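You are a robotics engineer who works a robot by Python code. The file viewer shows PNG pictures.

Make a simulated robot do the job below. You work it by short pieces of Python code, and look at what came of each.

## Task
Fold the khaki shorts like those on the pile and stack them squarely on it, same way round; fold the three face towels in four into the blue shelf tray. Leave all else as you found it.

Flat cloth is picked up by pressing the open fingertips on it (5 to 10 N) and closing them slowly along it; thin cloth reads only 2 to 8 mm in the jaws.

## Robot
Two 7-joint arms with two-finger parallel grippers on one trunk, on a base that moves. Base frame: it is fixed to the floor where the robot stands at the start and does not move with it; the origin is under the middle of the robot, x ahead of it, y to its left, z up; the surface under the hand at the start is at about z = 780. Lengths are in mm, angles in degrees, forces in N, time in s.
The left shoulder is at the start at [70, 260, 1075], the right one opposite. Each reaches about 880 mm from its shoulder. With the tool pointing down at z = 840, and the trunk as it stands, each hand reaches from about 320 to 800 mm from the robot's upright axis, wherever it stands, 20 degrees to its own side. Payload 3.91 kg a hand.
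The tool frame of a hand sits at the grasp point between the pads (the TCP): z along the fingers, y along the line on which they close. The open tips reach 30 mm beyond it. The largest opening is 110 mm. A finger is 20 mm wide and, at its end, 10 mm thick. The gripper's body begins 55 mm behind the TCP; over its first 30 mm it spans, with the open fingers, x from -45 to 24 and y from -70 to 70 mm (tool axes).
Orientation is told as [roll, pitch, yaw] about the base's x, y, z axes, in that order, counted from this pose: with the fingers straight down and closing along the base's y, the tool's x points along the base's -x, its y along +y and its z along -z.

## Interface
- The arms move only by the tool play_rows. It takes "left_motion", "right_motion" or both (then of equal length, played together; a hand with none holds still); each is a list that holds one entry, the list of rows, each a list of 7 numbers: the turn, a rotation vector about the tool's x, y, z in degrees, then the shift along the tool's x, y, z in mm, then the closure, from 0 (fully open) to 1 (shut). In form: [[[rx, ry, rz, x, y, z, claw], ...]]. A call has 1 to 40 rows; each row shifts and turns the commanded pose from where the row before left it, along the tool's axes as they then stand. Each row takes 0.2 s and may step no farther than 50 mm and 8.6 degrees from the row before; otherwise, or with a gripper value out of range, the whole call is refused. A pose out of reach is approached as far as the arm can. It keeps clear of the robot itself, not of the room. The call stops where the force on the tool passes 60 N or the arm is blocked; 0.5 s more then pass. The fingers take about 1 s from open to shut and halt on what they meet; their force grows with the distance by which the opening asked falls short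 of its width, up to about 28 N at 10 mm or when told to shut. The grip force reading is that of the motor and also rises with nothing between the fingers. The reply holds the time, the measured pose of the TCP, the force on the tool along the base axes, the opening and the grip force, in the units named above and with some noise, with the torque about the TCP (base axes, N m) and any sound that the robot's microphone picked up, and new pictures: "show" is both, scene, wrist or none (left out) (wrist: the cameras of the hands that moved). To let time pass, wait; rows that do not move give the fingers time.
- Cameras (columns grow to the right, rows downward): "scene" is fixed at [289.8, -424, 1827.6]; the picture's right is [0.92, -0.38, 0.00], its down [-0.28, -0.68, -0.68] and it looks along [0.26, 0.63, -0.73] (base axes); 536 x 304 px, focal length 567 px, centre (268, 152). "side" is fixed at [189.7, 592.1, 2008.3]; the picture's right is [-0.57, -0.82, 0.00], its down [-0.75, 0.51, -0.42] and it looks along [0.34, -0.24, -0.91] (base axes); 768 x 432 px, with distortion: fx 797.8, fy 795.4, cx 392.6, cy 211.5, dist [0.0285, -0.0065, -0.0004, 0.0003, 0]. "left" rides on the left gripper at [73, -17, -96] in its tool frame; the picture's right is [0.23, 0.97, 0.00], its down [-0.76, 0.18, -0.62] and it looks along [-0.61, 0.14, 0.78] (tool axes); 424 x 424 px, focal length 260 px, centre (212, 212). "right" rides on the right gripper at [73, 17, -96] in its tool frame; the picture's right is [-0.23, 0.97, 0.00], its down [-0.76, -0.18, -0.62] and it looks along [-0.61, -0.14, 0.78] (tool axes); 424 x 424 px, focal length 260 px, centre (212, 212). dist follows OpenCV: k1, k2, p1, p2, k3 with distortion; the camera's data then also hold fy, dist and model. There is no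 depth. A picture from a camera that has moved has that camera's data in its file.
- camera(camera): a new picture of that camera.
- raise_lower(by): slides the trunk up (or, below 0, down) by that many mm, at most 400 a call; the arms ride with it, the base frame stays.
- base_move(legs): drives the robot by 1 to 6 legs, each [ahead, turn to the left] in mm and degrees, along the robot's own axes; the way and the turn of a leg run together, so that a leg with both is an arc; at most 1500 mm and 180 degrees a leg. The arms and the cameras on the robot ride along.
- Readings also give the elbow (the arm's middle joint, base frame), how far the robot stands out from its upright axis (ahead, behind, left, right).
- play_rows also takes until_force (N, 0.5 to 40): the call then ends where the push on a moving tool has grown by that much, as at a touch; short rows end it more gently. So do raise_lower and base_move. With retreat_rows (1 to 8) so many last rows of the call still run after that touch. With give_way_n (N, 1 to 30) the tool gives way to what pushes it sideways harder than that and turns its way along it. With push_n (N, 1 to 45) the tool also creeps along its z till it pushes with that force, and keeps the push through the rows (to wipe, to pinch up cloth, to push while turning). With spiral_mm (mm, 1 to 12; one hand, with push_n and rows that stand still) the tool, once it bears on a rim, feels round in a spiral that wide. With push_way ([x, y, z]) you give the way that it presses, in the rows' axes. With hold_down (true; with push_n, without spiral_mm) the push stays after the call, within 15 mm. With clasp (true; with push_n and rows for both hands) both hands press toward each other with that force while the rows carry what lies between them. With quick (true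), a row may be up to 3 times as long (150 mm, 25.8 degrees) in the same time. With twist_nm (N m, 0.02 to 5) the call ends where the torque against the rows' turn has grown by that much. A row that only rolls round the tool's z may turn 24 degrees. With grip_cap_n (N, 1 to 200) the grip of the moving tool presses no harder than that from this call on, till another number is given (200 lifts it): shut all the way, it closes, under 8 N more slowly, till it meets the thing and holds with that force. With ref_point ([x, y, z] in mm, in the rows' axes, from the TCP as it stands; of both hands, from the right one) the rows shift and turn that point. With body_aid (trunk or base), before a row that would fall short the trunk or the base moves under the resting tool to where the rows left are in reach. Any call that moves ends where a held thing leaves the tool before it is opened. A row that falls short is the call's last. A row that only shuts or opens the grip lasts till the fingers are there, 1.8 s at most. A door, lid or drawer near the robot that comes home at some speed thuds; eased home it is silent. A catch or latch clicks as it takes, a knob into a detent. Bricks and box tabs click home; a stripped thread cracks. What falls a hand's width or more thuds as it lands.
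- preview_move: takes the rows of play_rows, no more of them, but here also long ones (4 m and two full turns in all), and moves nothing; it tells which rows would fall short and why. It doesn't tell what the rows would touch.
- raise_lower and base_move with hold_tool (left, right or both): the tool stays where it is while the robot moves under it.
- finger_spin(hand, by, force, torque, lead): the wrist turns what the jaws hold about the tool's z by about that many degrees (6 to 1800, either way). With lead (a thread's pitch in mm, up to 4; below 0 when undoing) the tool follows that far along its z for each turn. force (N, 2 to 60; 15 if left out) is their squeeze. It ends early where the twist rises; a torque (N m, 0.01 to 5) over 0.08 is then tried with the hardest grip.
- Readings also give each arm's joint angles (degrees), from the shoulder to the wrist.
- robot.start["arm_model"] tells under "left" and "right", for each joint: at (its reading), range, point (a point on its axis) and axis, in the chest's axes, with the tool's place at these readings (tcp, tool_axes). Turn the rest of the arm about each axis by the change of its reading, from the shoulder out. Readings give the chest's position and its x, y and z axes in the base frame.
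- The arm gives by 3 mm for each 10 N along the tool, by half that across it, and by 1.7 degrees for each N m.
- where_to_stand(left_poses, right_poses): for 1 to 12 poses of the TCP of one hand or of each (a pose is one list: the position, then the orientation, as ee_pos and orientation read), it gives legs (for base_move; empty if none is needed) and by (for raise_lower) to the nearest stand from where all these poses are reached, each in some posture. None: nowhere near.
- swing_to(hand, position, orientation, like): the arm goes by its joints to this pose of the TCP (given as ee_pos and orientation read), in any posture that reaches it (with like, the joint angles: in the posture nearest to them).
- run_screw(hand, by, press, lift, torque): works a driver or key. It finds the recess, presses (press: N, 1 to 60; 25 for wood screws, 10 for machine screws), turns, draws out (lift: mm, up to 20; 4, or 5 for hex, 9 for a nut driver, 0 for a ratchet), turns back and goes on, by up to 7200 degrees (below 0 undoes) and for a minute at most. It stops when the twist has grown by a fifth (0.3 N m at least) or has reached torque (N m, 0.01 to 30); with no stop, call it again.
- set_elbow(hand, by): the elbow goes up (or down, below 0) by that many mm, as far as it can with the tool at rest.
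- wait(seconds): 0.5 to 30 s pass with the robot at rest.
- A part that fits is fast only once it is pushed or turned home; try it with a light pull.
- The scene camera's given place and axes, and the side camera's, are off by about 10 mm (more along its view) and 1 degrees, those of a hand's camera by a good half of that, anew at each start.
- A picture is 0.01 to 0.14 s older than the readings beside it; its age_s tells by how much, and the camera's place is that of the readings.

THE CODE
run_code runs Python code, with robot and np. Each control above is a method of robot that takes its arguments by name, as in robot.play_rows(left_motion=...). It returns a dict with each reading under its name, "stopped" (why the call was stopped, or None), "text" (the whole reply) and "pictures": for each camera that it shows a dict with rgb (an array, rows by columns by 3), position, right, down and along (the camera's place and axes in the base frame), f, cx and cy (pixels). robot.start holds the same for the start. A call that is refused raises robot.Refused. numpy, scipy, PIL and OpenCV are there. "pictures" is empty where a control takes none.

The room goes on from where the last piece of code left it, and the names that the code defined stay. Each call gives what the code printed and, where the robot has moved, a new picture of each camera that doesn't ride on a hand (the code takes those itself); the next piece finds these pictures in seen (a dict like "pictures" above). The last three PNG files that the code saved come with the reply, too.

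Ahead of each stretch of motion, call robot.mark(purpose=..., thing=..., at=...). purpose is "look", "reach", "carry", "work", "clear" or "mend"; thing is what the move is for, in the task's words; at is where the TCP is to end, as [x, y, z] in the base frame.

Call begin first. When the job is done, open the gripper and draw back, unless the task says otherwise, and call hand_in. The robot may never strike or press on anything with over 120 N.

Request:
begin()

```text
The code runs in /workdir/runs/start0.
time_s: 0.0
left_ee_pos: [487.9, 403.6, 1037.5]
left_orientation: [0.0, 0.0, 0.0]
left_wrist_force: [0.0, 0.0, 0.0]
left_torque: [0.0, 0.0, 0.0]
left_width: 110.0
left_grasp_force: 0.0
left_joint angles: [146.1, 41.0, -138.8, 100.1, -77.7, 37.3, 135.3]
left_elbow: [256.0, 493.0, 1310.0]
right_ee_pos: [316.7, 2.5, 1052.3]
right_orientation: [0.0, 0.0, 0.0]
right_wrist_force: [0.0, 0.0, 0.0]
right_torque: [0.0, 0.0, 0.0]
right_width: 110.0
right_grasp_force: 0.0
right_joint angles: [134.8, 3.0, -86.3, 119.1, -69.0, 40.9, -144.5]
right_elbow: [338.0, -249.0, 1344.0]
trunk travel left (down, up): [-585.0, 355.0]
robot x, y, heading: [-0.1, -2.7, 0.0]
stands out: [540.0, 280.0, 580.0, 320.0]
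chest position: [0.2, 0.2, 1074.7]
chest axes: [[1.0, 0.0, -0.0001], [0.0, 1.0, -0.0002], [0.0001, 0.0002, 1.0]]
at 0 s; pictures: scene, side
```

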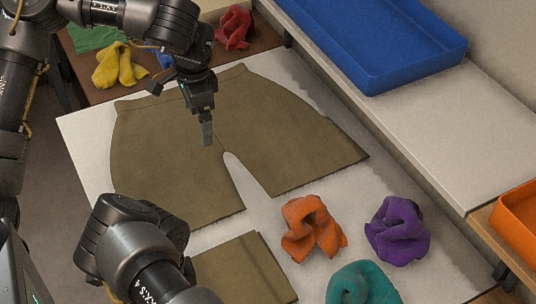

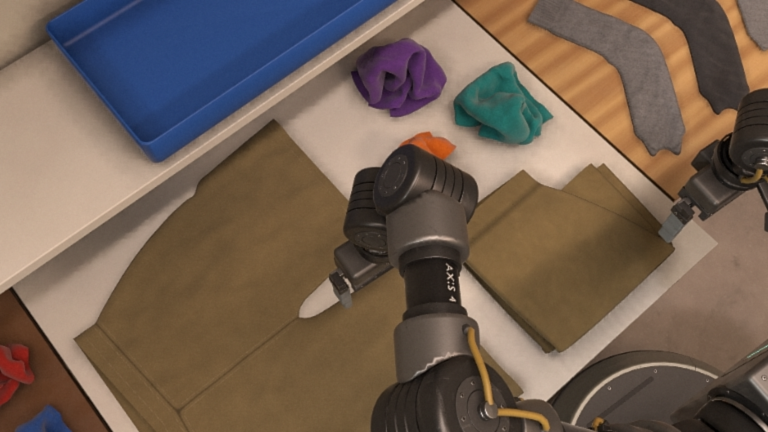

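```python
import numpy as np, cv2, pickle, json
from PIL import Image
print(robot.start.keys())
print(robot.start['text'] if 'text' in robot.start else '')
P={}
for c in ['scene','side','left','right']:
    r=robot.camera(camera=c)
    p=r['pictures'][c]
    P[c]=p
    print(c,{k:v for k,v in p.items() if k!='rgb'})
def save(p,name,s=2):
    im=Image.fromarray(p['rgb'] if isinstance(p,dict) else p)
    im=im.resize((int(im.width*s),int(im.height*s)),Image.LANCZOS)
    im.save(name)
save(P['scene'],'scene.png',3);save(P['left'],'left.png');save(P['right'],'right.png')
print(robot.start['arm_model'])
```

```text
dict_keys(['stopped', 'text', 'time_s', 'left_ee_pos', 'left_orientation', 'left_wrist_force', 'left_torque', 'left_width', 'left_grasp_force', 'left_joint angles', 'left_elbow', 'right_ee_pos', 'right_orientation', 'right_wrist_force', 'right_torque', 'right_width', 'right_grasp_force', 'right_joint angles', 'right_elbow', 'trunk travel left (down, up)', 'robot x, y, heading', 'stands out', 'chest position', 'chest axes', 'pictures', 'arm_model'])
time_s: 0.0
left_ee_pos: [487.9, 403.6, 1037.5]
left_orientation: [0.0, 0.0, 0.0]
left_wrist_force: [0.0, 0.0, 0.0]
left_torque: [0.0, 0.0, 0.0]
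left_width: 110.0
left_grasp_force: 0.0
left_joint angles: [146.1, 41.0, -138.8, 100.1, -77.7, 37.3, 135.3]
left_elbow: [256.0, 493.0, 1310.0]
right_ee_pos: [316.7, 2.5, 1052.3]
right_orientation: [0.0, 0.0, 0.0]
right_wrist_force: [0.0, 0.0, 0.0]
right_torque: [0.0, 0.0, 0.0]
right_width: 110.0
right_grasp_force: 0.0
right_joint angles: [134.8, 3.0, -86.3, 119.1, -69.0, 40.9, -144.5]
right_elbow: [338.0, -249.0, 1344.0]
trunk travel left (down, up): [-585.0, 355.0]
robot x, y, heading: [-0.1, -2.7, 0.0]
stands out: [540.0, 280.0, 580.0, 320.0]
chest position: [0.2, 0.2, 1074.7]
chest axes: [[1.0, 0.0, -0.0001], [0.0, 1.0, -0.0002], [0.0001, 0.0002, 1.0]]
scene {'position': array([ 289.8, -424. , 1827.6]), 'right': array([ 0.923 , -0.3849,  0.    ]), 'down': array([-0.2816, -0.6753, -0.6817]), 'along': array([ 0.2623,  0.6292, -0.7317]), 'f': 567.3, 'cx': 268.0, 'cy': 152.0, 'age_s': 0.128}
side {'position': array([ 189.7,  592.1, 2008.3]), 'right': array([-0.5655, -0.8248,  0.    ]), 'down': array([-0.7494,  0.5138, -0.4176]), 'along': array([ 0.3444, -0.2361, -0.9086]), 'f': 797.8, 'cx': 392.6, 'cy': 211.5, 'fy': 795.4, 'dist': array([ 0.0285, -0.0065, -0.0004,  0.0003,  0.    ]), 'model': 'radial', 'age_s': 0.101}
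left {'position': array([ 415.1,  386.5, 1133.1]), 'right': array([-2.267e-01,  9.739e-01, -3.000e-04]), 'down': array([0.7634, 0.1779, 0.621 ]), 'along': array([ 0.6049,  0.1406, -0.7838]), 'f': 259.7, 'cx': 212.0, 'cy': 212.0, 'age_s': 0.127}
right {'position': array([ 243.9,   19.2, 1148. ]), 'right': array([ 0.2271,  0.9739, -0.001 ]), 'down': array([ 0.7631, -0.1773,  0.6214]), 'along': array([ 0.6051, -0.1419, -0.7834]), 'f': 259.7, 'cx': 212.0, 'cy': 212.0, 'age_s': 0.106}
{'left': {'at': [146.12, 41.02, -138.83, 100.07, -77.68, 37.3, 135.32], 'range': [[-66.0, 170.0], [-23.0, 147.0], [-147.0, 147.0], [2.0, 144.0], [-84.0, 84.0], [-115.0, 115.0], [-172.0, 172.0]], 'point': [[69.8, 187.6, 0.1], [69.8, 260.0, 0.1], [117.6, 334.5, 71.3], [255.8, 492.9, 235.3], [454.1, 370.1, 214.8], [487.6, 403.2, 153.1], [487.6, 403.2, 98.1]], 'axis': [[0.0, -1.0, -0.0002], [-0.8303, -0.0001, 0.5574], [-0.4205, -0.6563, -0.6265], [0.2712, 0.568, -0.777], [-0.5654, -0.5593, -0.6062], [-0.7032, 0.711, -0.0002], [-0.0003, 0.0, 1.0]], 'slides': [False, False, False, False, False, False, False], 'tcp': [487.6, 403.2, -36.9], 'tool_axes': [[-1.0, -0.0001, -0.0003], [-0.0001, 1.0, 0.0], [0.0003, 0.0, -1.0]]}, 'right': {'at': [134.82, 2.98, -86.35, 119.12, -68.95, 40.88, -144.45], 'range': [[-66.0, 170.0], [-23.0, 147.0], [-147.0, 147.0], [2.0, 144.0], [-84.0, 84.0], [-115.0, 115.0], [-172.0, 172.0]], 'point': [[69.8, -188.0, 0.0], [69.8, -260.3, 0.0], [150.2, -266.3, 80.0], [337.6, -249.1, 269.0], [275.0, -27.6, 226.4], [316.3, 2.0, 167.8], [316.3, 2.0, 112.8]], 'axis': [[0.0, -1.0, -0.0002], [0.705, 0.0001, -0.7092], [0.7082, -0.052, 0.704], [-0.7059, -0.0637, 0.7054], [0.6147, 0.4396, 0.6549], [-0.5819, 0.8133, 0.0003], [0.0002, 0.0005, -1.0]], 'slides': [False, False, False, False, False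, False, False], 'tcp': [316.3, 2.1, -22.2], 'tool_axes': [[-1.0, -0.0006, -0.0002], [-0.0006, 1.0, 0.0005], [0.0002, 0.0005, -1.0]]}}
at 0 s; pictures: scene.png, left.png, right.png
```

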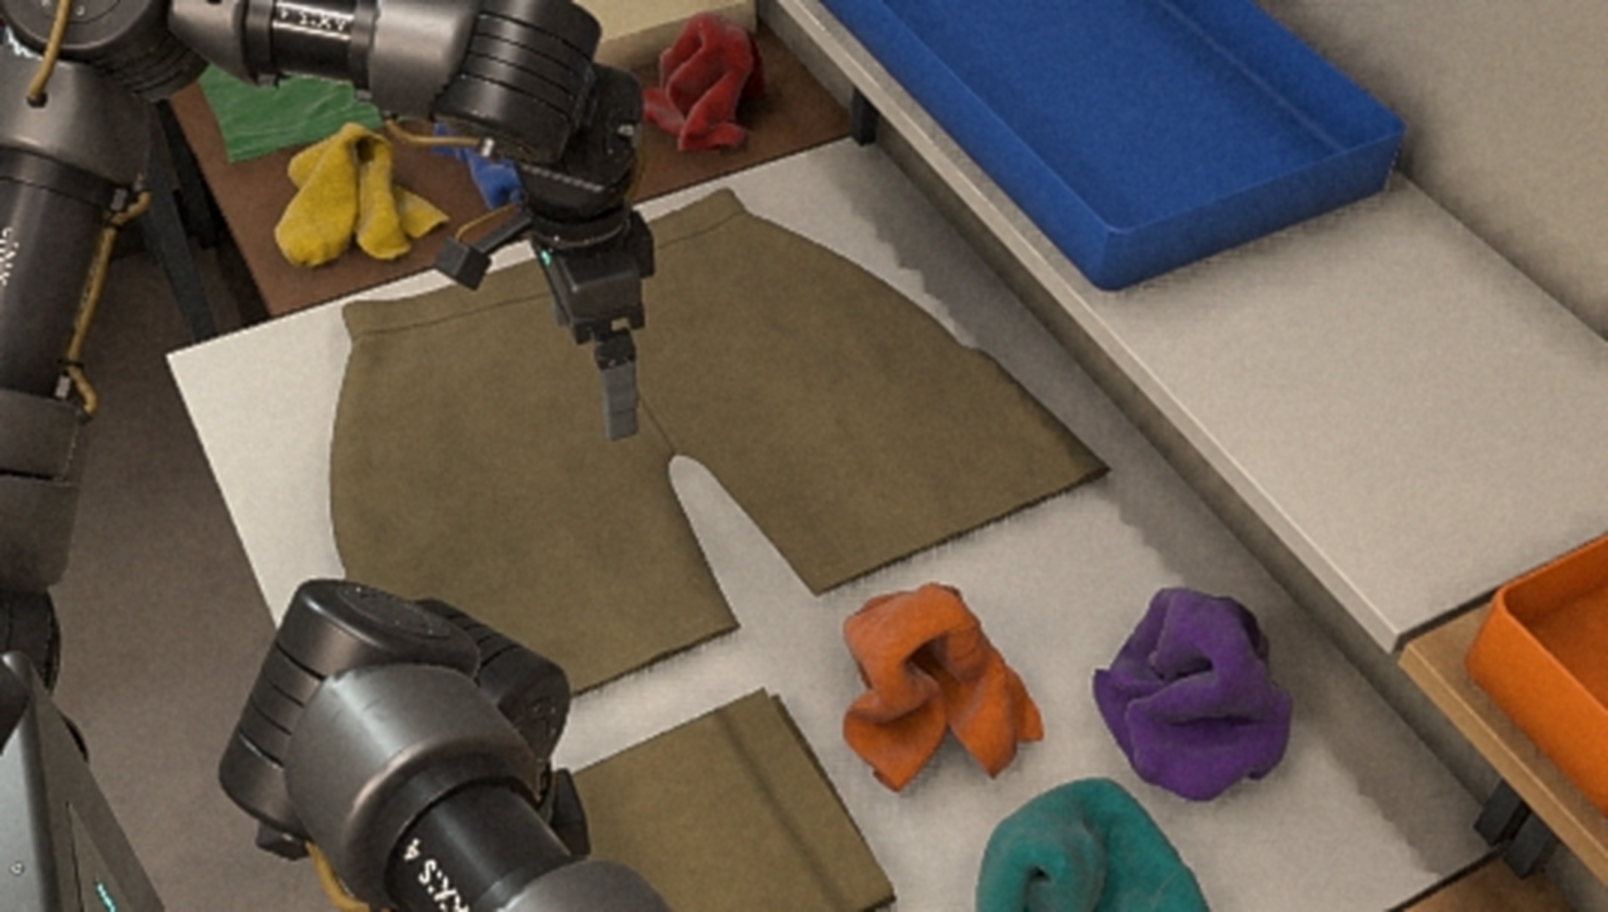

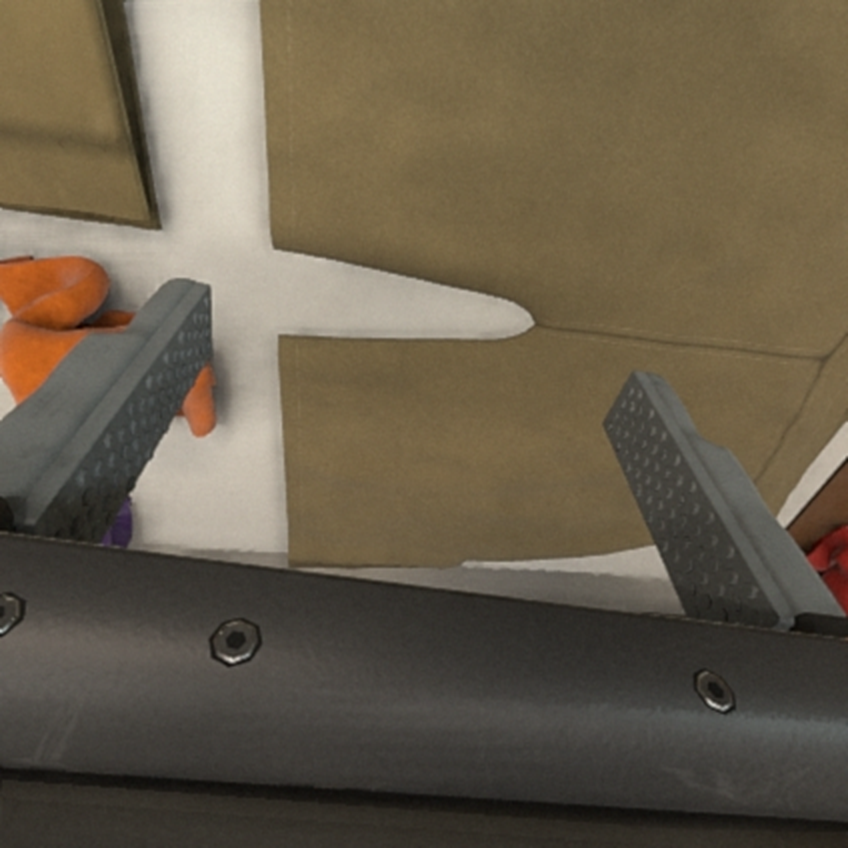

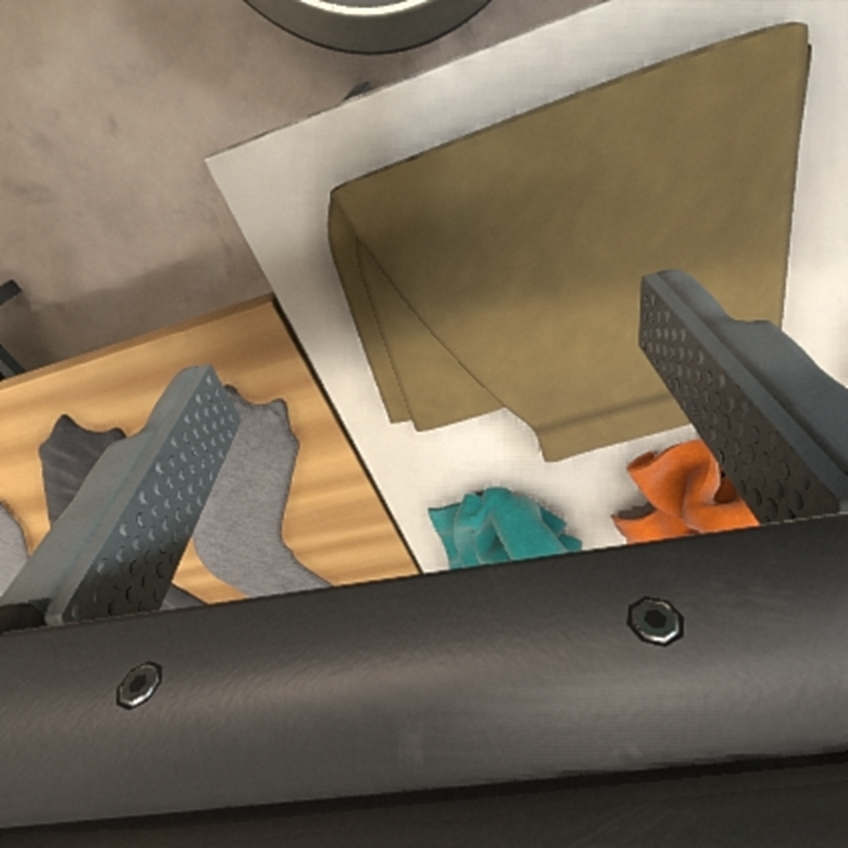

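```python
from scipy.spatial.transform import Rotation as Rot
def proj(p,X):
    X=np.asarray(X,float); d=X-p['position']
    z=d@p['along']; x=d@p['right']/z; y=d@p['down']/z
    if 'dist' in p:
        k1,k2,p1,p2,k3=p['dist']; r2=x*x+y*y; s=1+k1*r2+k2*r2*r2+k3*r2**3
        x,y=x*s+2*p1*x*y+p2*(r2+2*x*x), y*s+p1*(r2+2*y*y)+2*p2*x*y
    u=p['cx']+p['f']*x; v=p['cy']+p.get('fy',p['f'])*y
    return np.stack([u,v],-1),z
def ray(p,u,v):
    x=(u-p['cx'])/p['f']; y=(v-p['cy'])/p.get('fy',p['f'])
    if 'dist' in p:
        K=np.array([[p['f'],0,p['cx']],[0,p.get('fy',p['f']),p['cy']],[0,0,1]])
        x,y=cv2.undistortPoints(np.array([[[u,v]]],float),K,np.array(p['dist'],float))[0,0]
    d=p['along']+x*p['right']+y*p['down']
    return d/np.linalg.norm(d)
def bp(p,u,v,z=780):
    d=ray(p,u,v); return p['position']+d*(z-p['position'][2])/d[2]
def tri(obs):
    A=np.zeros((3,3));b=np.zeros(3)
    for p,u,v in obs:
        d=ray(p,u,v);M=np.eye(3)-np.outer(d,d);A+=M;b+=M@p['position']
    X=np.linalg.solve(A,b)
    return X,[np.round(proj(p,X)[0]-[u,v],1) for p,u,v in obs]
# top view: up = +x, left = +y
def ortho(p,z=780,xr=(200,1100),yr=(-150,900),s=1.0,grid=50):
    xs=np.arange(xr[1],xr[0],-1/s); ys=np.arange(yr[1],yr[0],-1/s)
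    X,Y=np.meshgrid(xs,ys,indexing='ij')
    uv,zz=proj(p,np.stack([X,Y,np.full_like(X,z)],-1))
    uv[zz<=0]=-100
    im=cv2.remap(p['rgb'],(uv[...,0]-0.5).astype(np.float32),(uv[...,1]-0.5).astype(np.float32),cv2.INTER_CUBIC)
    im=np.ascontiguousarray(im)
    if grid:
        ov=im.copy()
        for x in range(int(np.ceil(xr[0]/grid))*grid,xr[1]+1,grid):
            r=int(round((xr[1]-x)*s)); cv2.line(ov,(0,r),(im.shape[1],r),(255,255,255) if x%100 else (0,255,255),1)
        for y in range(int(np.ceil(yr[0]/grid))*grid,yr[1]+1,grid):
            c=int(round((yr[1]-y)*s)); cv2.line(ov,(c,0),(c,im.shape[0]),(255,255,255) if y%100 else (0,255,255),1)
        im=cv2.addWeighted(im,0.75,ov,0.25,0)
        for x in range(int(np.ceil(xr[0]/grid))*grid,xr[1]+1,grid):
            cv2.putText(im,str(x),(2,int((xr[1]-x)*s)-2),0,0.4,(255,255,0),1)
        for y in range(int(np.ceil(yr[0]/grid))*grid,yr[1]+1,grid):
            cv2.putText(im,str(y),(int((yr[1]-y)*s)+2,12),0,0.4,(255,255,0),1)
    return im
Image.fromarray(ortho(P['scene'],yr=(-200,950))).save('o_scene.png')
Image.fromarray(ortho(P['side'],yr=(-200,950))).save('o_side.png')
save(P['side'],'side.png',2)
```

```text
at 0 s; pictures: o_scene.png, o_side.png, side.png
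```

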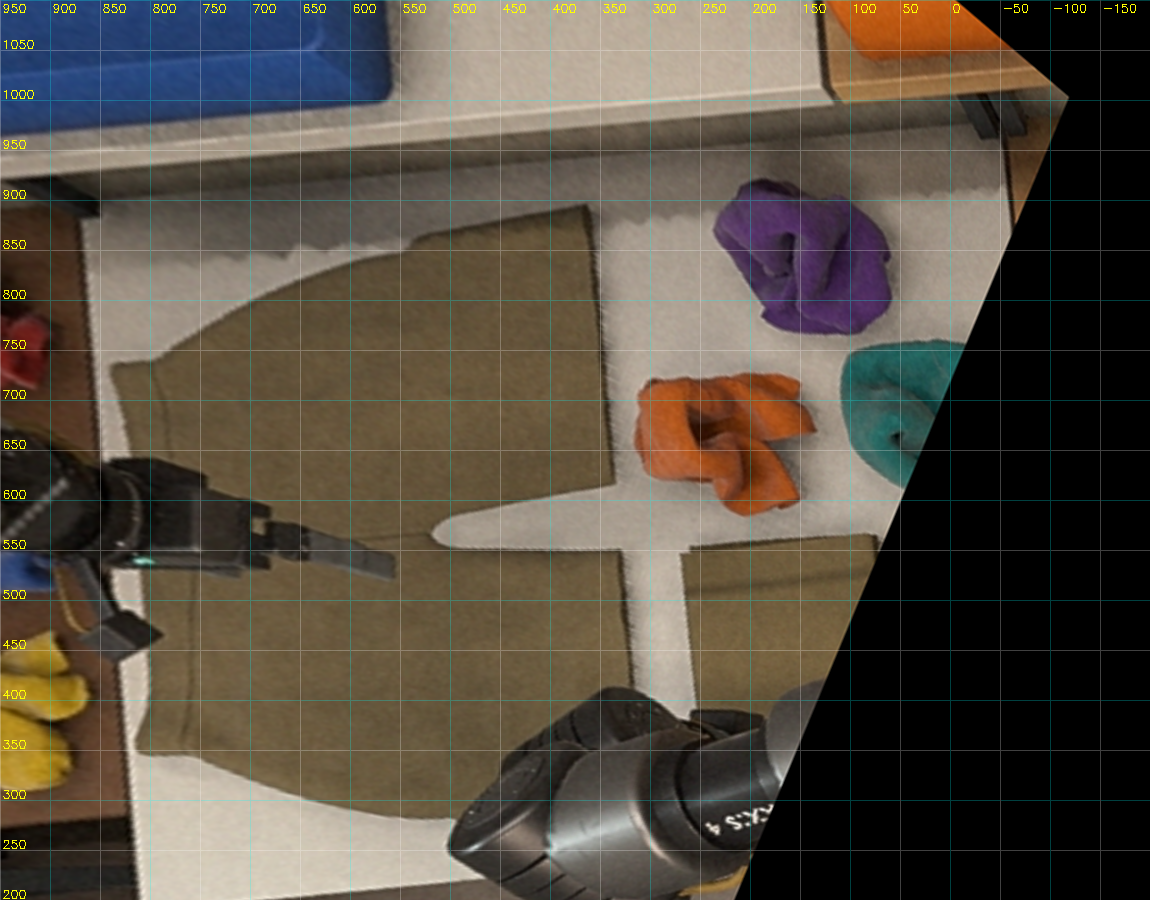

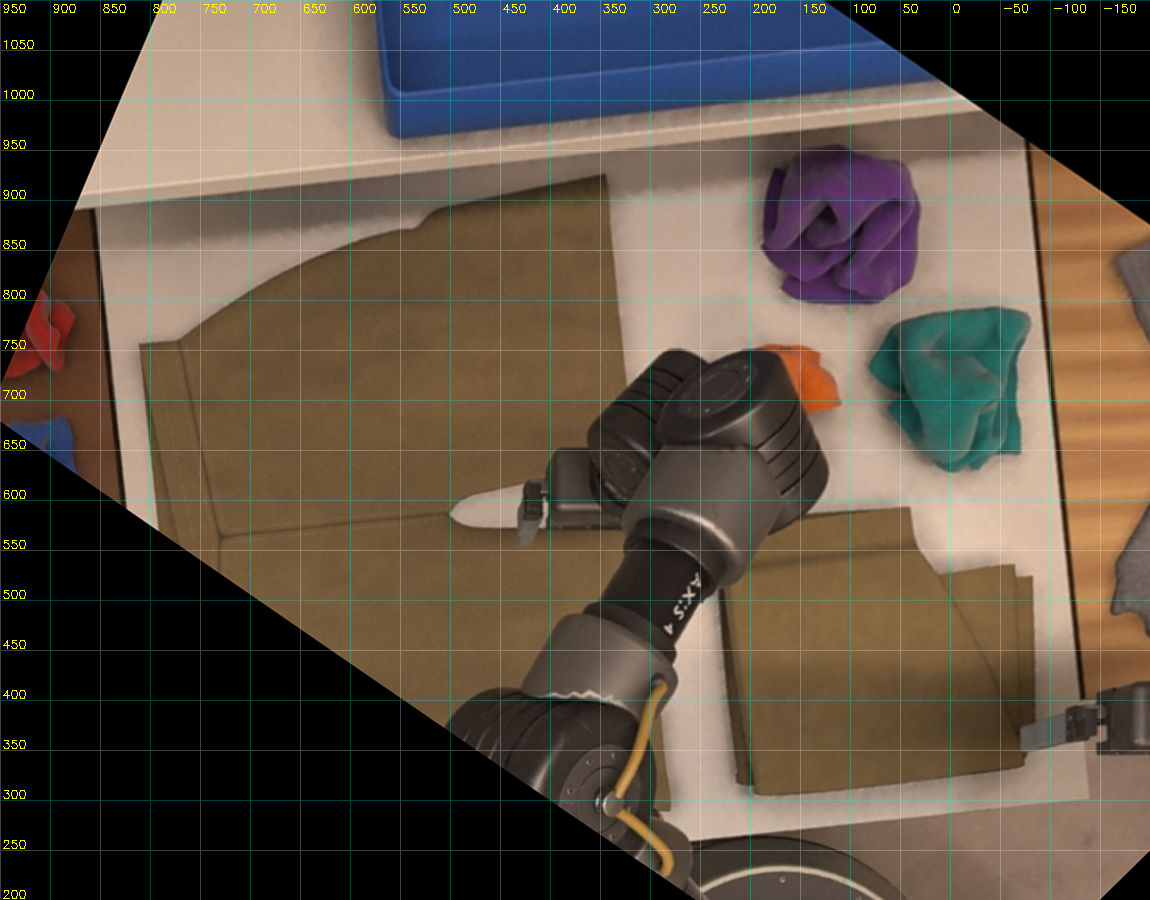

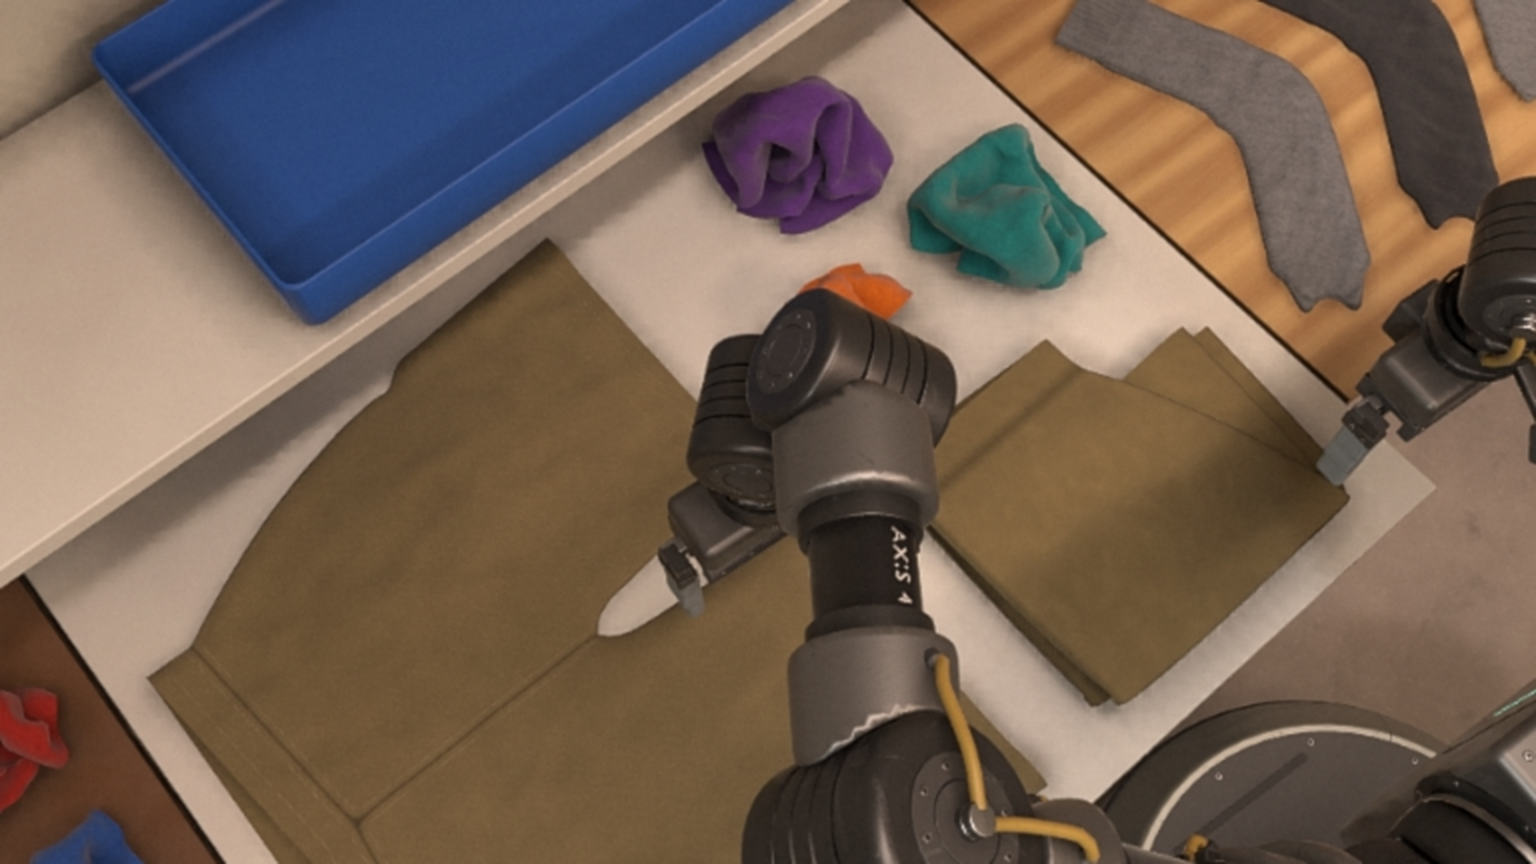

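```python
Image.fromarray(ortho(P['left'],xr=(200,1000),yr=(-200,950))).save('o_left.png')
Image.fromarray(ortho(P['right'],xr=(200,800),yr=(-200,400),s=1.8)).save('o_right.png')
im=Image.fromarray(P['side']['rgb']).crop((440,140,720,380)).resize((1400,1200),Image.LANCZOS); im.save('pile.png')
```

```text
at 0 s; pictures: o_left.png, o_right.png, pile.png
```

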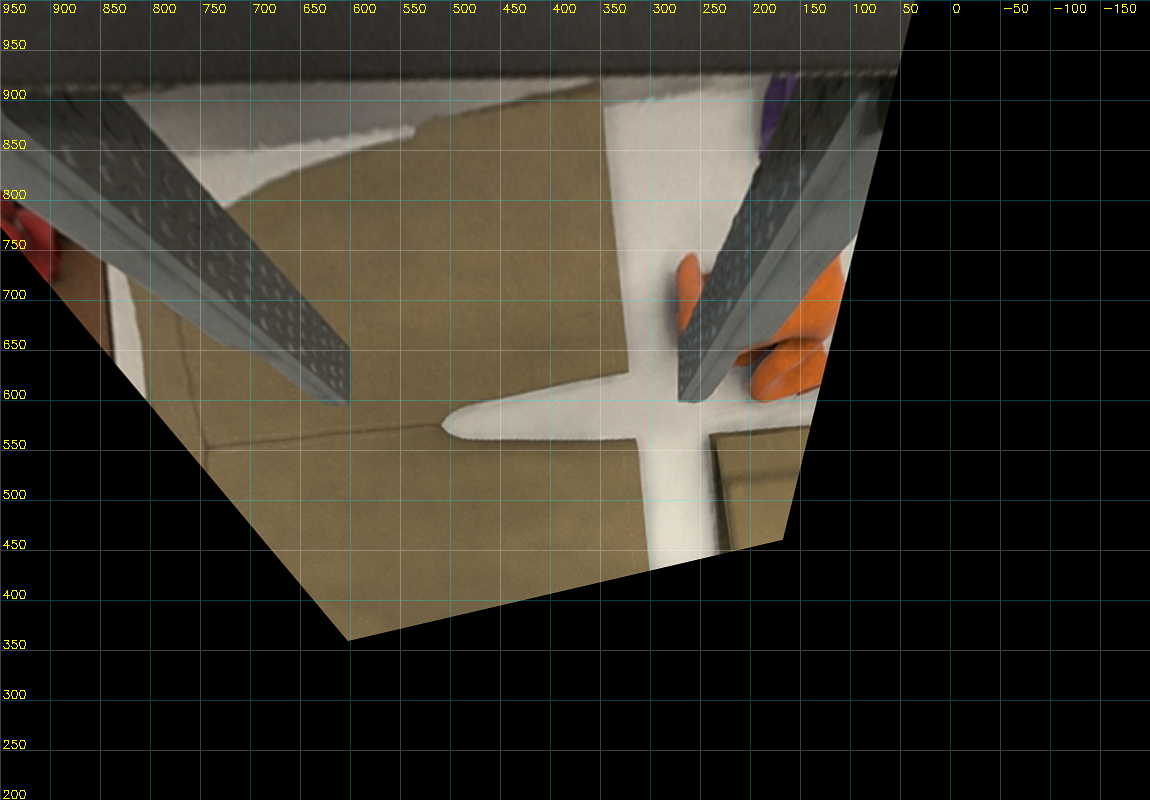

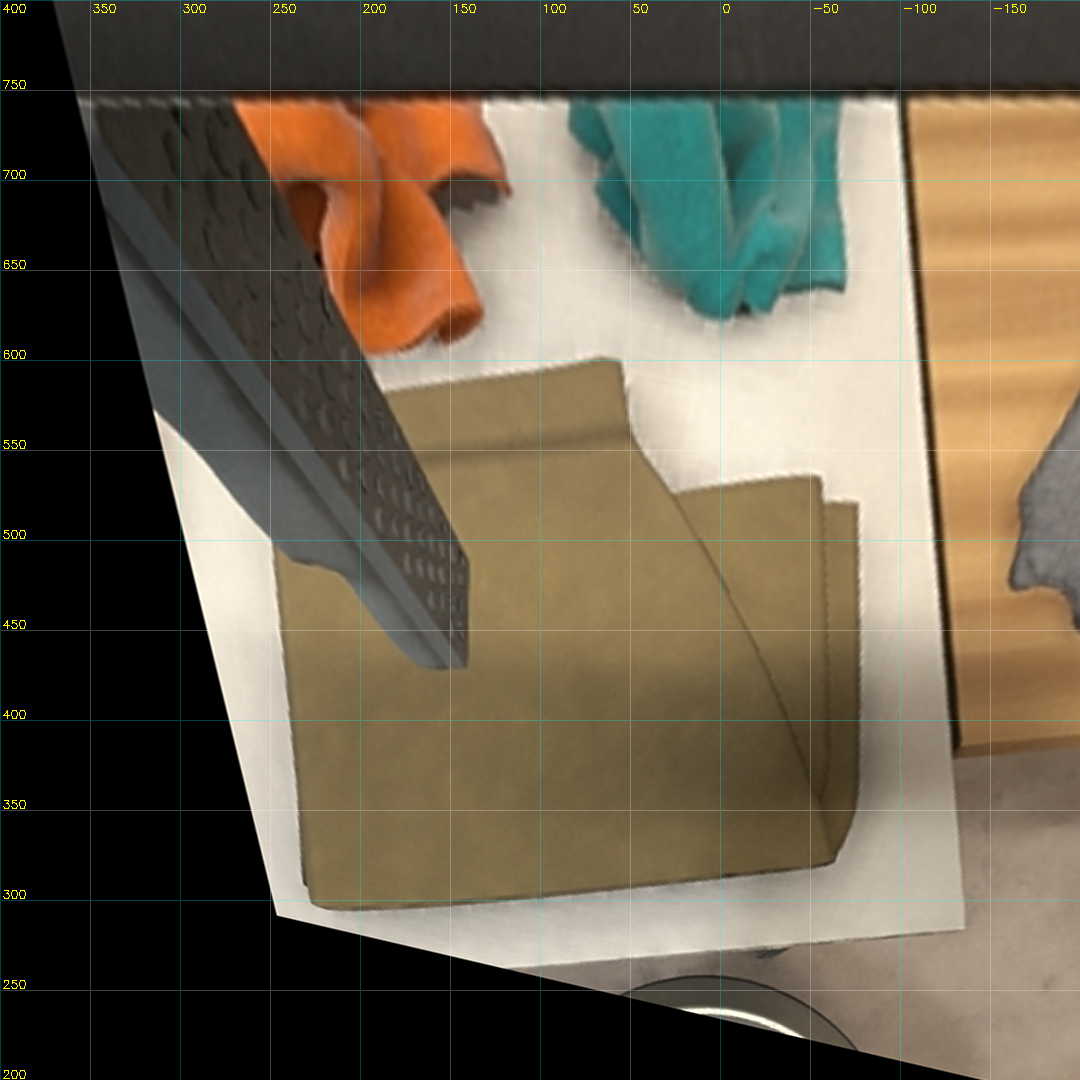

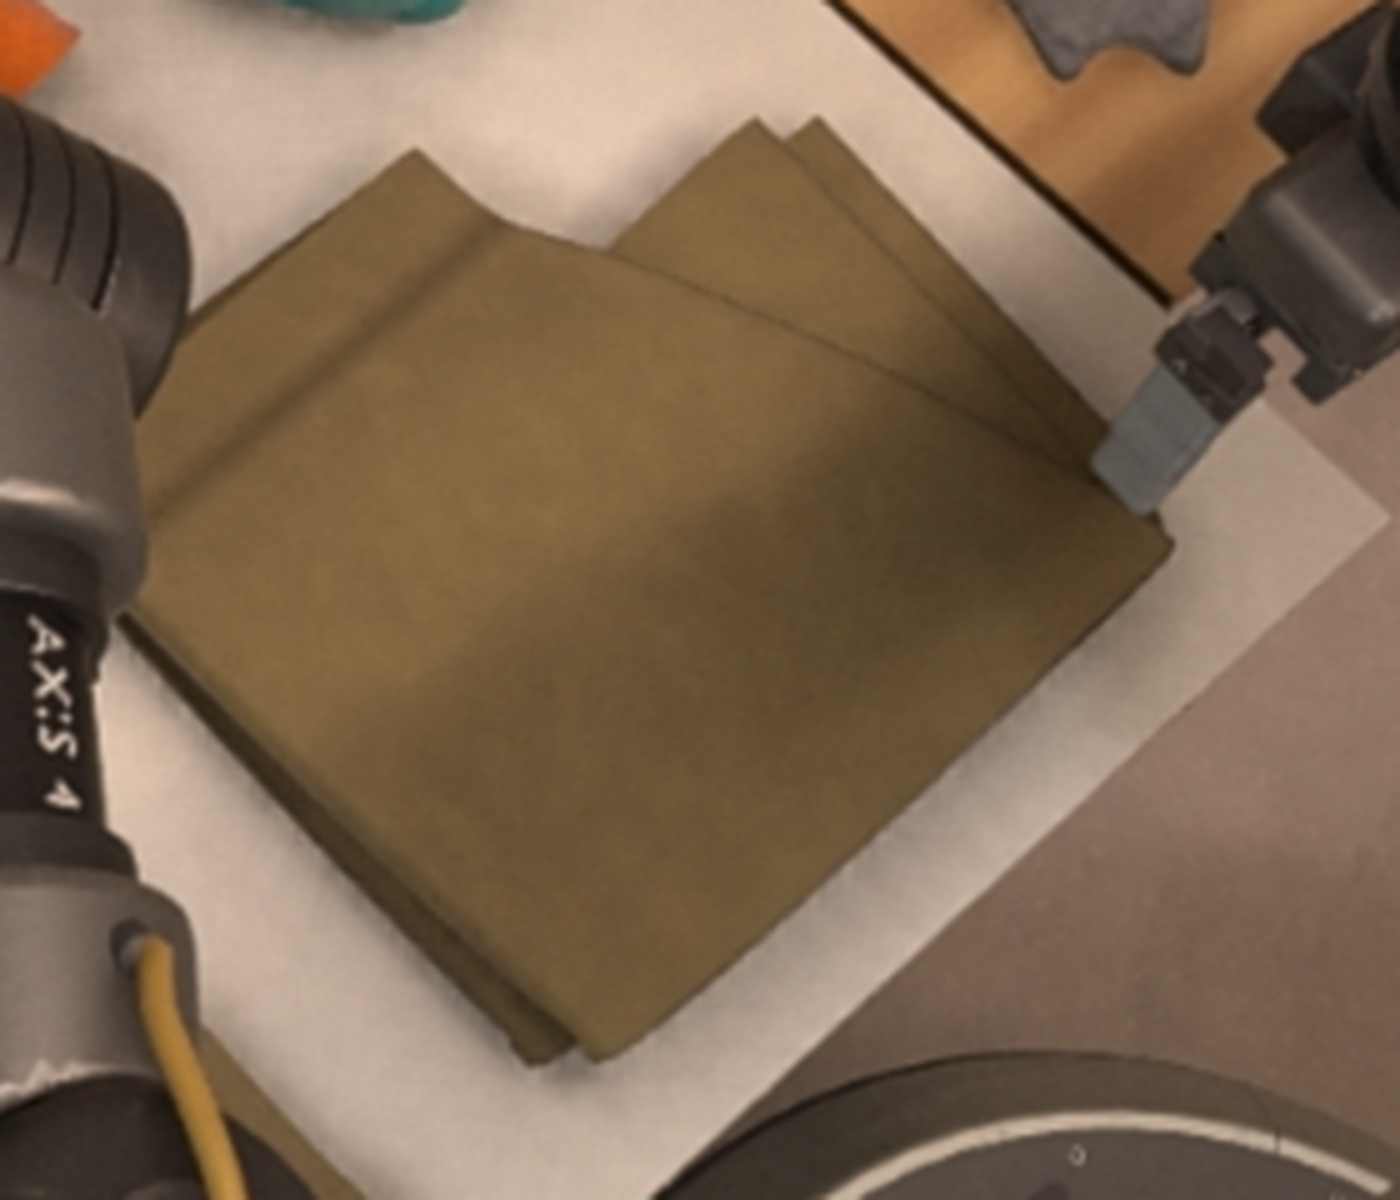

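```python
def Rof(o):
    return Rot.from_euler('xyz',o,degrees=True).as_matrix()@np.diag([-1.,1,-1])
def oof(R):
    return Rot.from_matrix(R@np.diag([-1.,1,-1])).as_euler('xyz',degrees=True)
def crop(p,box,s,pts=None,step=10):
    rgb=p['rgb'] if isinstance(p,dict) else p
    im=np.array(Image.fromarray(rgb).crop(box).resize((int((box[2]-box[0])*s),int((box[3]-box[1])*s)),Image.BICUBIC))
    if step:
        for u in range(-(-box[0]//step)*step,box[2],step):
            c=int((u-box[0])*s); cv2.line(im,(c,0),(c,8),(255,255,0),1); cv2.putText(im,str(u),(c+2,18),0,0.35,(255,255,0),1)
        for v in range(-(-box[1]//step)*step,box[3],step):
            c=int((v-box[1])*s); cv2.line(im,(0,c),(8,c),(255,255,0),1); cv2.putText(im,str(v),(10,c+4),0,0.35,(255,255,0),1)
    if pts is not None:
        for u,v in pts: cv2.circle(im,(int((u-box[0])*s),int((v-box[1])*s)),2,(255,0,0),-1)
    return im
def tips(pos,o,w=110):
    R=Rof(o); return np.array([np.array(pos)+R@[sx*10,sy*(w/2+t),30] for sy in (-1,1) for t in (0,10) for sx in (-1,1)])
S0=robot.start
TL=tips(S0['left_ee_pos'],S0['left_orientation']);TR=tips(S0['right_ee_pos'],S0['right_orientation'])
a=crop(P['scene'],(180,90,240,160),8,proj(P['scene'],TL)[0])
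b=crop(P['side'],(320,255,380,325),8,proj(P['side'],TL)[0])
c=crop(P['side'],(645,185,705,255),8,proj(P['side'],TR)[0])
Image.fromarray(np.hstack([a,b,c])).save('a.png')
a=crop(P['left'],(40,120,140,220),6,proj(P['left'],TL)[0]);b=crop(P['left'],(270,160,370,260),6,proj(P['left'],TL)[0])
c=crop(P['right'],(50,160,150,260),6,proj(P['right'],TR)[0]);d=crop(P['right'],(280,110,380,210),6,proj(P['right'],TR)[0])
Image.fromarray(np.vstack([np.hstack([a,b]),np.hstack([c,d])])).save('b.png')
print(np.round(proj(P['left'],TL)[0],1),np.round(proj(P['right'],TR)[0],1))
```

```text
[[111.1 173. ]
 [110.8 139.1]
 [ 92.3 169.3]
 [ 90.2 134.8]
 [296.3 208.8]
 [311.3 181.5]
 [311.3 211.7]
 [327.4 184.9]] [[128.7 208.4]
 [113.8 181.1]
 [113.7 211.3]
 [ 97.7 184.5]
 [314.  172.6]
 [314.4 138.7]
 [332.9 169. ]
 [335.1 134.4]]
at 0 s; pictures: a.png, b.png
```

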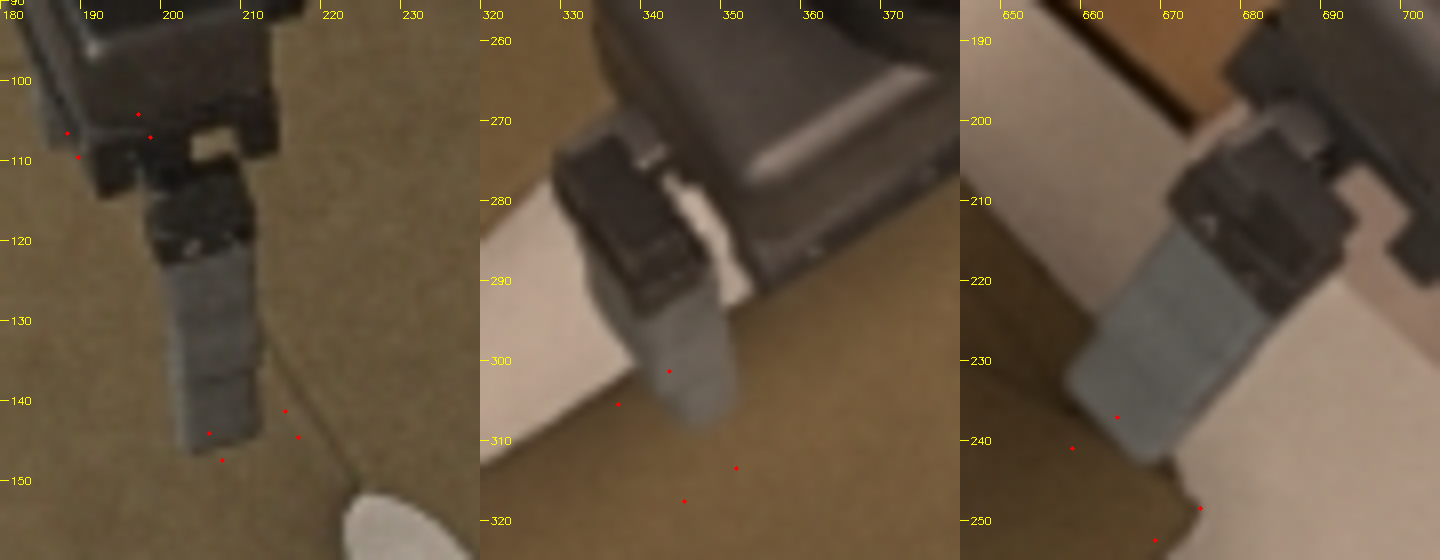

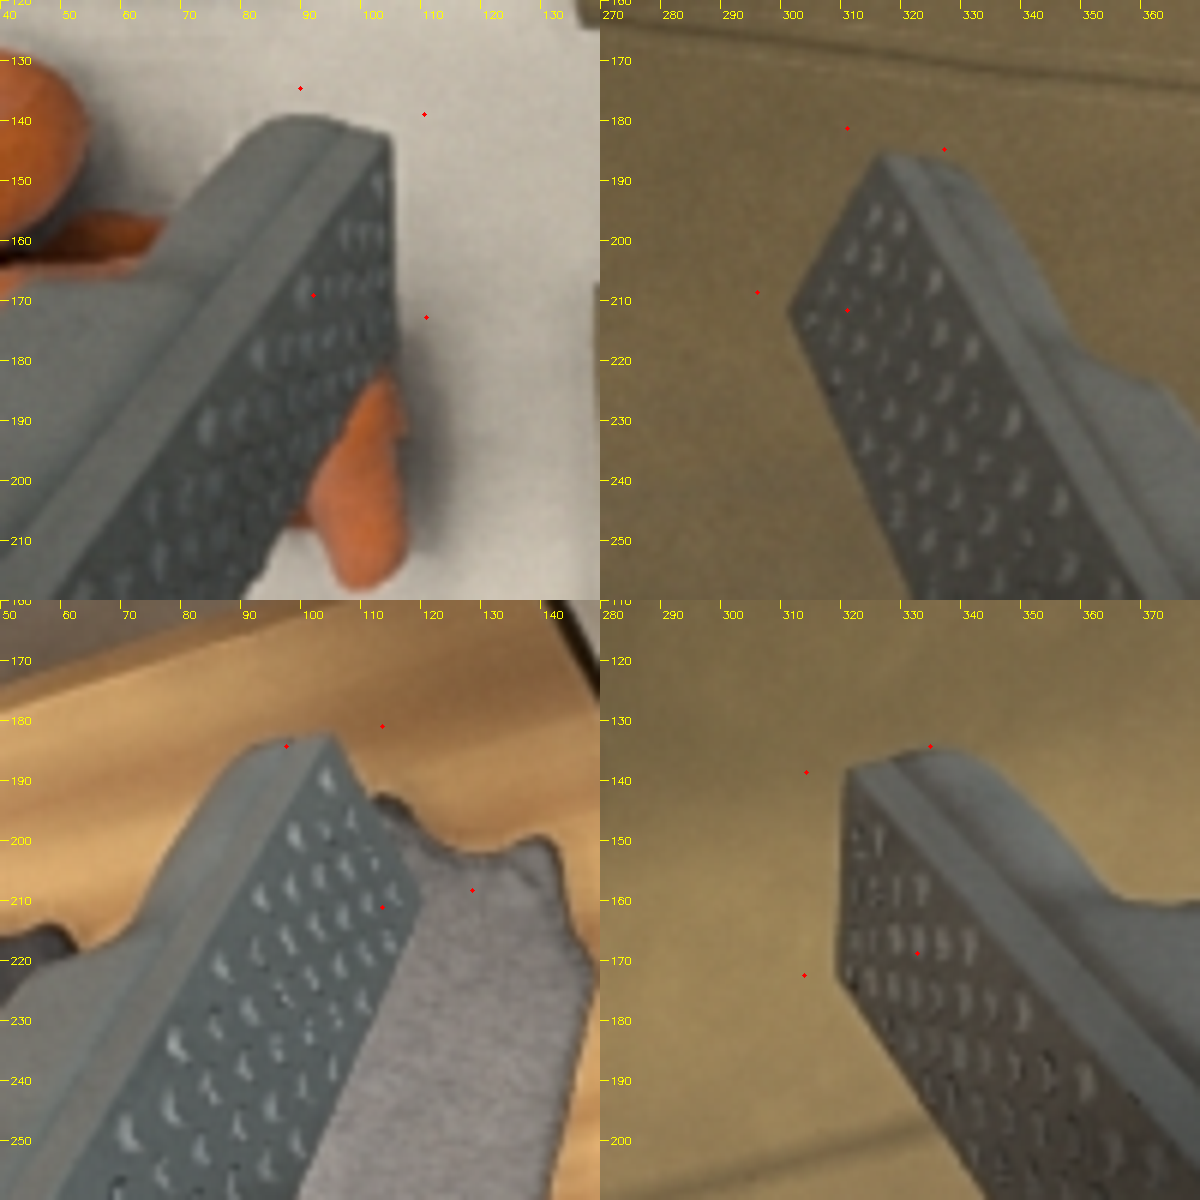

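```python
from scipy.optimize import least_squares
CAL={c:np.zeros(6) for c in ['scene','side','left','right']}
def corr(p,c,v=None):
    v=CAL[c] if v is None else v
    B=np.stack([p['right'],p['down'],p['along']],1)
    U,_,Vt=np.linalg.svd(B);B=U@Vt
    B2=B@Rot.from_rotvec(np.radians(v[3:])).as_matrix()
    q=dict(p);q['position']=p['position']+B@v[:3];q['right'],q['down'],q['along']=B2.T
    return q
P0=dict(P)
# points: name -> (z prior, sigma, [(cam,pic,u,v)])
PT={
'crotch':(783,2,[('scene',674/3,456/3),('side',598/2,632/2),('left',536/2,323/2)]),
'farhem':(783,2,[('scene',1110/3,469/3),('side',549/2,238/2),('left',290/2,567/2)]),
'farin':(783,2,[('scene',818/3,595/3),('left',279/2,335/2)]),
'nearin':(783,2,[('scene',738/3,626/3),('left',272/2,248/2)]),
'farwaist':(783,2,[('scene',727/3,187/3),('side',149/2,678/2)]),
'tabNR':(780,1,[('side',1436/2,486/2),('right',205/2,159/2)]),
'pileWR':(800,15,[('side',440+415/5,140+148/5),('right',546/2,461/2)]),
'pileH1':(795,15,[('side',440+757/5,140+117/5),('right',417/2,431/2)]),
'pileH2':(785,10,[('side',440+818/5,140+116/5),('right',391/2,422/2)]),
'pileNL':(800,15,[('side',440+600/5,140+1063/5),('right',806/2,24/2)]),
'pileNR':(800,15,[('side',440+1175/5,140+543/5),('right',333/2,191/2)]),
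'pileWL':(800,15,[('scene',765/3,688/3),('left',146/2,222/2)]),
'pileWL2':(790,15,[('scene',780/3,697/3),('left',161/2,229/2)]),
'fly':(783,2,[('side',360/2,822/2),('left',826/2,357/2)]),
'notch':(783,3,[('side',390/2,389/2),('left',462/2,563/2),('scene',972/3,348/3)]),
}
OBS={k:(z,s,[(c,P0[c],u,v) for c,u,v in o]) for k,(z,s,o) in PT.items()}
# finger points: (cam,pic,hand pos,hand ori,width, sx,sy,t,u,v,sig)
LP,LO,RP,RO=S0['left_ee_pos'],S0['left_orientation'],S0['right_ee_pos'],S0['right_orientation']
FO=[('left',P0['left'],LP,LO,110,1,-1,0,105.3,142.4,1),('left',P0['left'],LP,LO,110,1,1,0,316.8,185.3,1),('left',P0['left'],LP,LO,110,-1,1,0,301.3,212,1),
('right',P0['right'],RP,RO,110,1,-1,0,105.3,182,1),('right',P0['right'],RP,RO,110,-1,-1,0,120.7,209,1),('right',P0['right'],RP,RO,110,1,1,0,321,138,1),('right',P0['right'],RP,RO,110,-1,1,0,319,172.5,1),
('scene',P0['scene'],LP,LO,110,0,-1,8,208,145.7,1),('side',P0['side'],LP,LO,110,0,1,7,344,304.5,1.5),('side',P0['side'],RP,RO,110,0,1,7,662.5,238,1.5)]
def ba():
    cams=list(CAL);names=list(OBS)
    x0=np.concatenate([CAL[c] for c in cams]+[[0,0]]+[bp(corr(OBS[n][2][0][1],OBS[n][2][0][0]),*OBS[n][2][0][2:],z=OBS[n][0]) for n in names])
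    def f(x):
        cv={c:x[6*i:6*i+6] for i,c in enumerate(cams)};r=[]
        for c in cams:
            s=np.array([6,6,12,.7,.7,.7]) if c in('scene','side') else np.array([3,3,4,.4,.4,.4])
            r+=list(cv[c]/s)
        dy,dz=x[24:26];r+=[dy/2,dz/3]
        for c,p,pos,o,w,sx,sy,t,u,v,sg in FO:
            X=np.array(pos)+Rof(o)@[sx*10,sy*(w/2+t+dy),30+dz]
            r+=list((proj(corr(p,c,cv[c]),X)[0]-[u,v])/sg)
        for i,n in enumerate(names):
            X=x[26+3*i:29+3*i];z,s,o=OBS[n];r.append((X[2]-z)/s)
            for c,p,u,v in o: r+=list((proj(corr(p,c,cv[c]),X)[0]-[u,v])/0.8)
        return np.array(r)
    s=least_squares(f,x0,loss='soft_l1')
    for i,c in enumerate(cams): CAL[c]=s.x[6*i:6*i+6];print(c,np.round(CAL[c],2))
    print('tip',s.x[24:26],'rms',np.sqrt(np.mean(s.fun**2)),np.abs(s.fun).max())
    return {n:s.x[26+3*i:29+3*i] for i,n in enumerate(names)}
X=ba()
for n in X: print(n,np.round(X[n],1))
C={c:corr(P0[c],c) for c in P0}
Image.fromarray(ortho(C['scene'],z=782,yr=(-200,950))).save('o_scene.png')
Image.fromarray(ortho(C['side'],z=782,yr=(-200,950))).save('o_side.png')
```

```text
scene [-0.58 -2.41 -9.06 -0.26  0.56 -0.17]
side [-4.3  -1.16 -7.21 -0.62  0.26  0.16]
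left [-0.4  -3.61  3.51 -0.27 -0.    0.22]
right [-0.25 -0.9   5.77  0.27  0.53 -0.51]
tip [1.91366888 1.2382269 ] rms 0.7194305402890735 5.112761948535791
crotch [573.9 507.8 782.1]
farhem [907.8 351.1 784. ]
farin [625.6 323.4 782.5]
nearin [558.2 316.2 784.5]
farwaist [742.9 817.  784.4]
tabNR [ 286.9 -132.3  780. ]
pileWR [572.3  57.6 801.7]
pileH1 [515.6 -46.6 800.2]
pileH2 [505.8 -67.2 794.2]
pileNL [291.8 209.9 805.2]
pileNR [317.8 -54.6 802.2]
pileWL [551.2 244.2 803.6]
pileWL2 [562.2 244.8 784.3]
fly [549.8 735.1 783.9]
notch [867.4 535.  778. ]
at 0 s; pictures: o_scene.png, o_side.png
```

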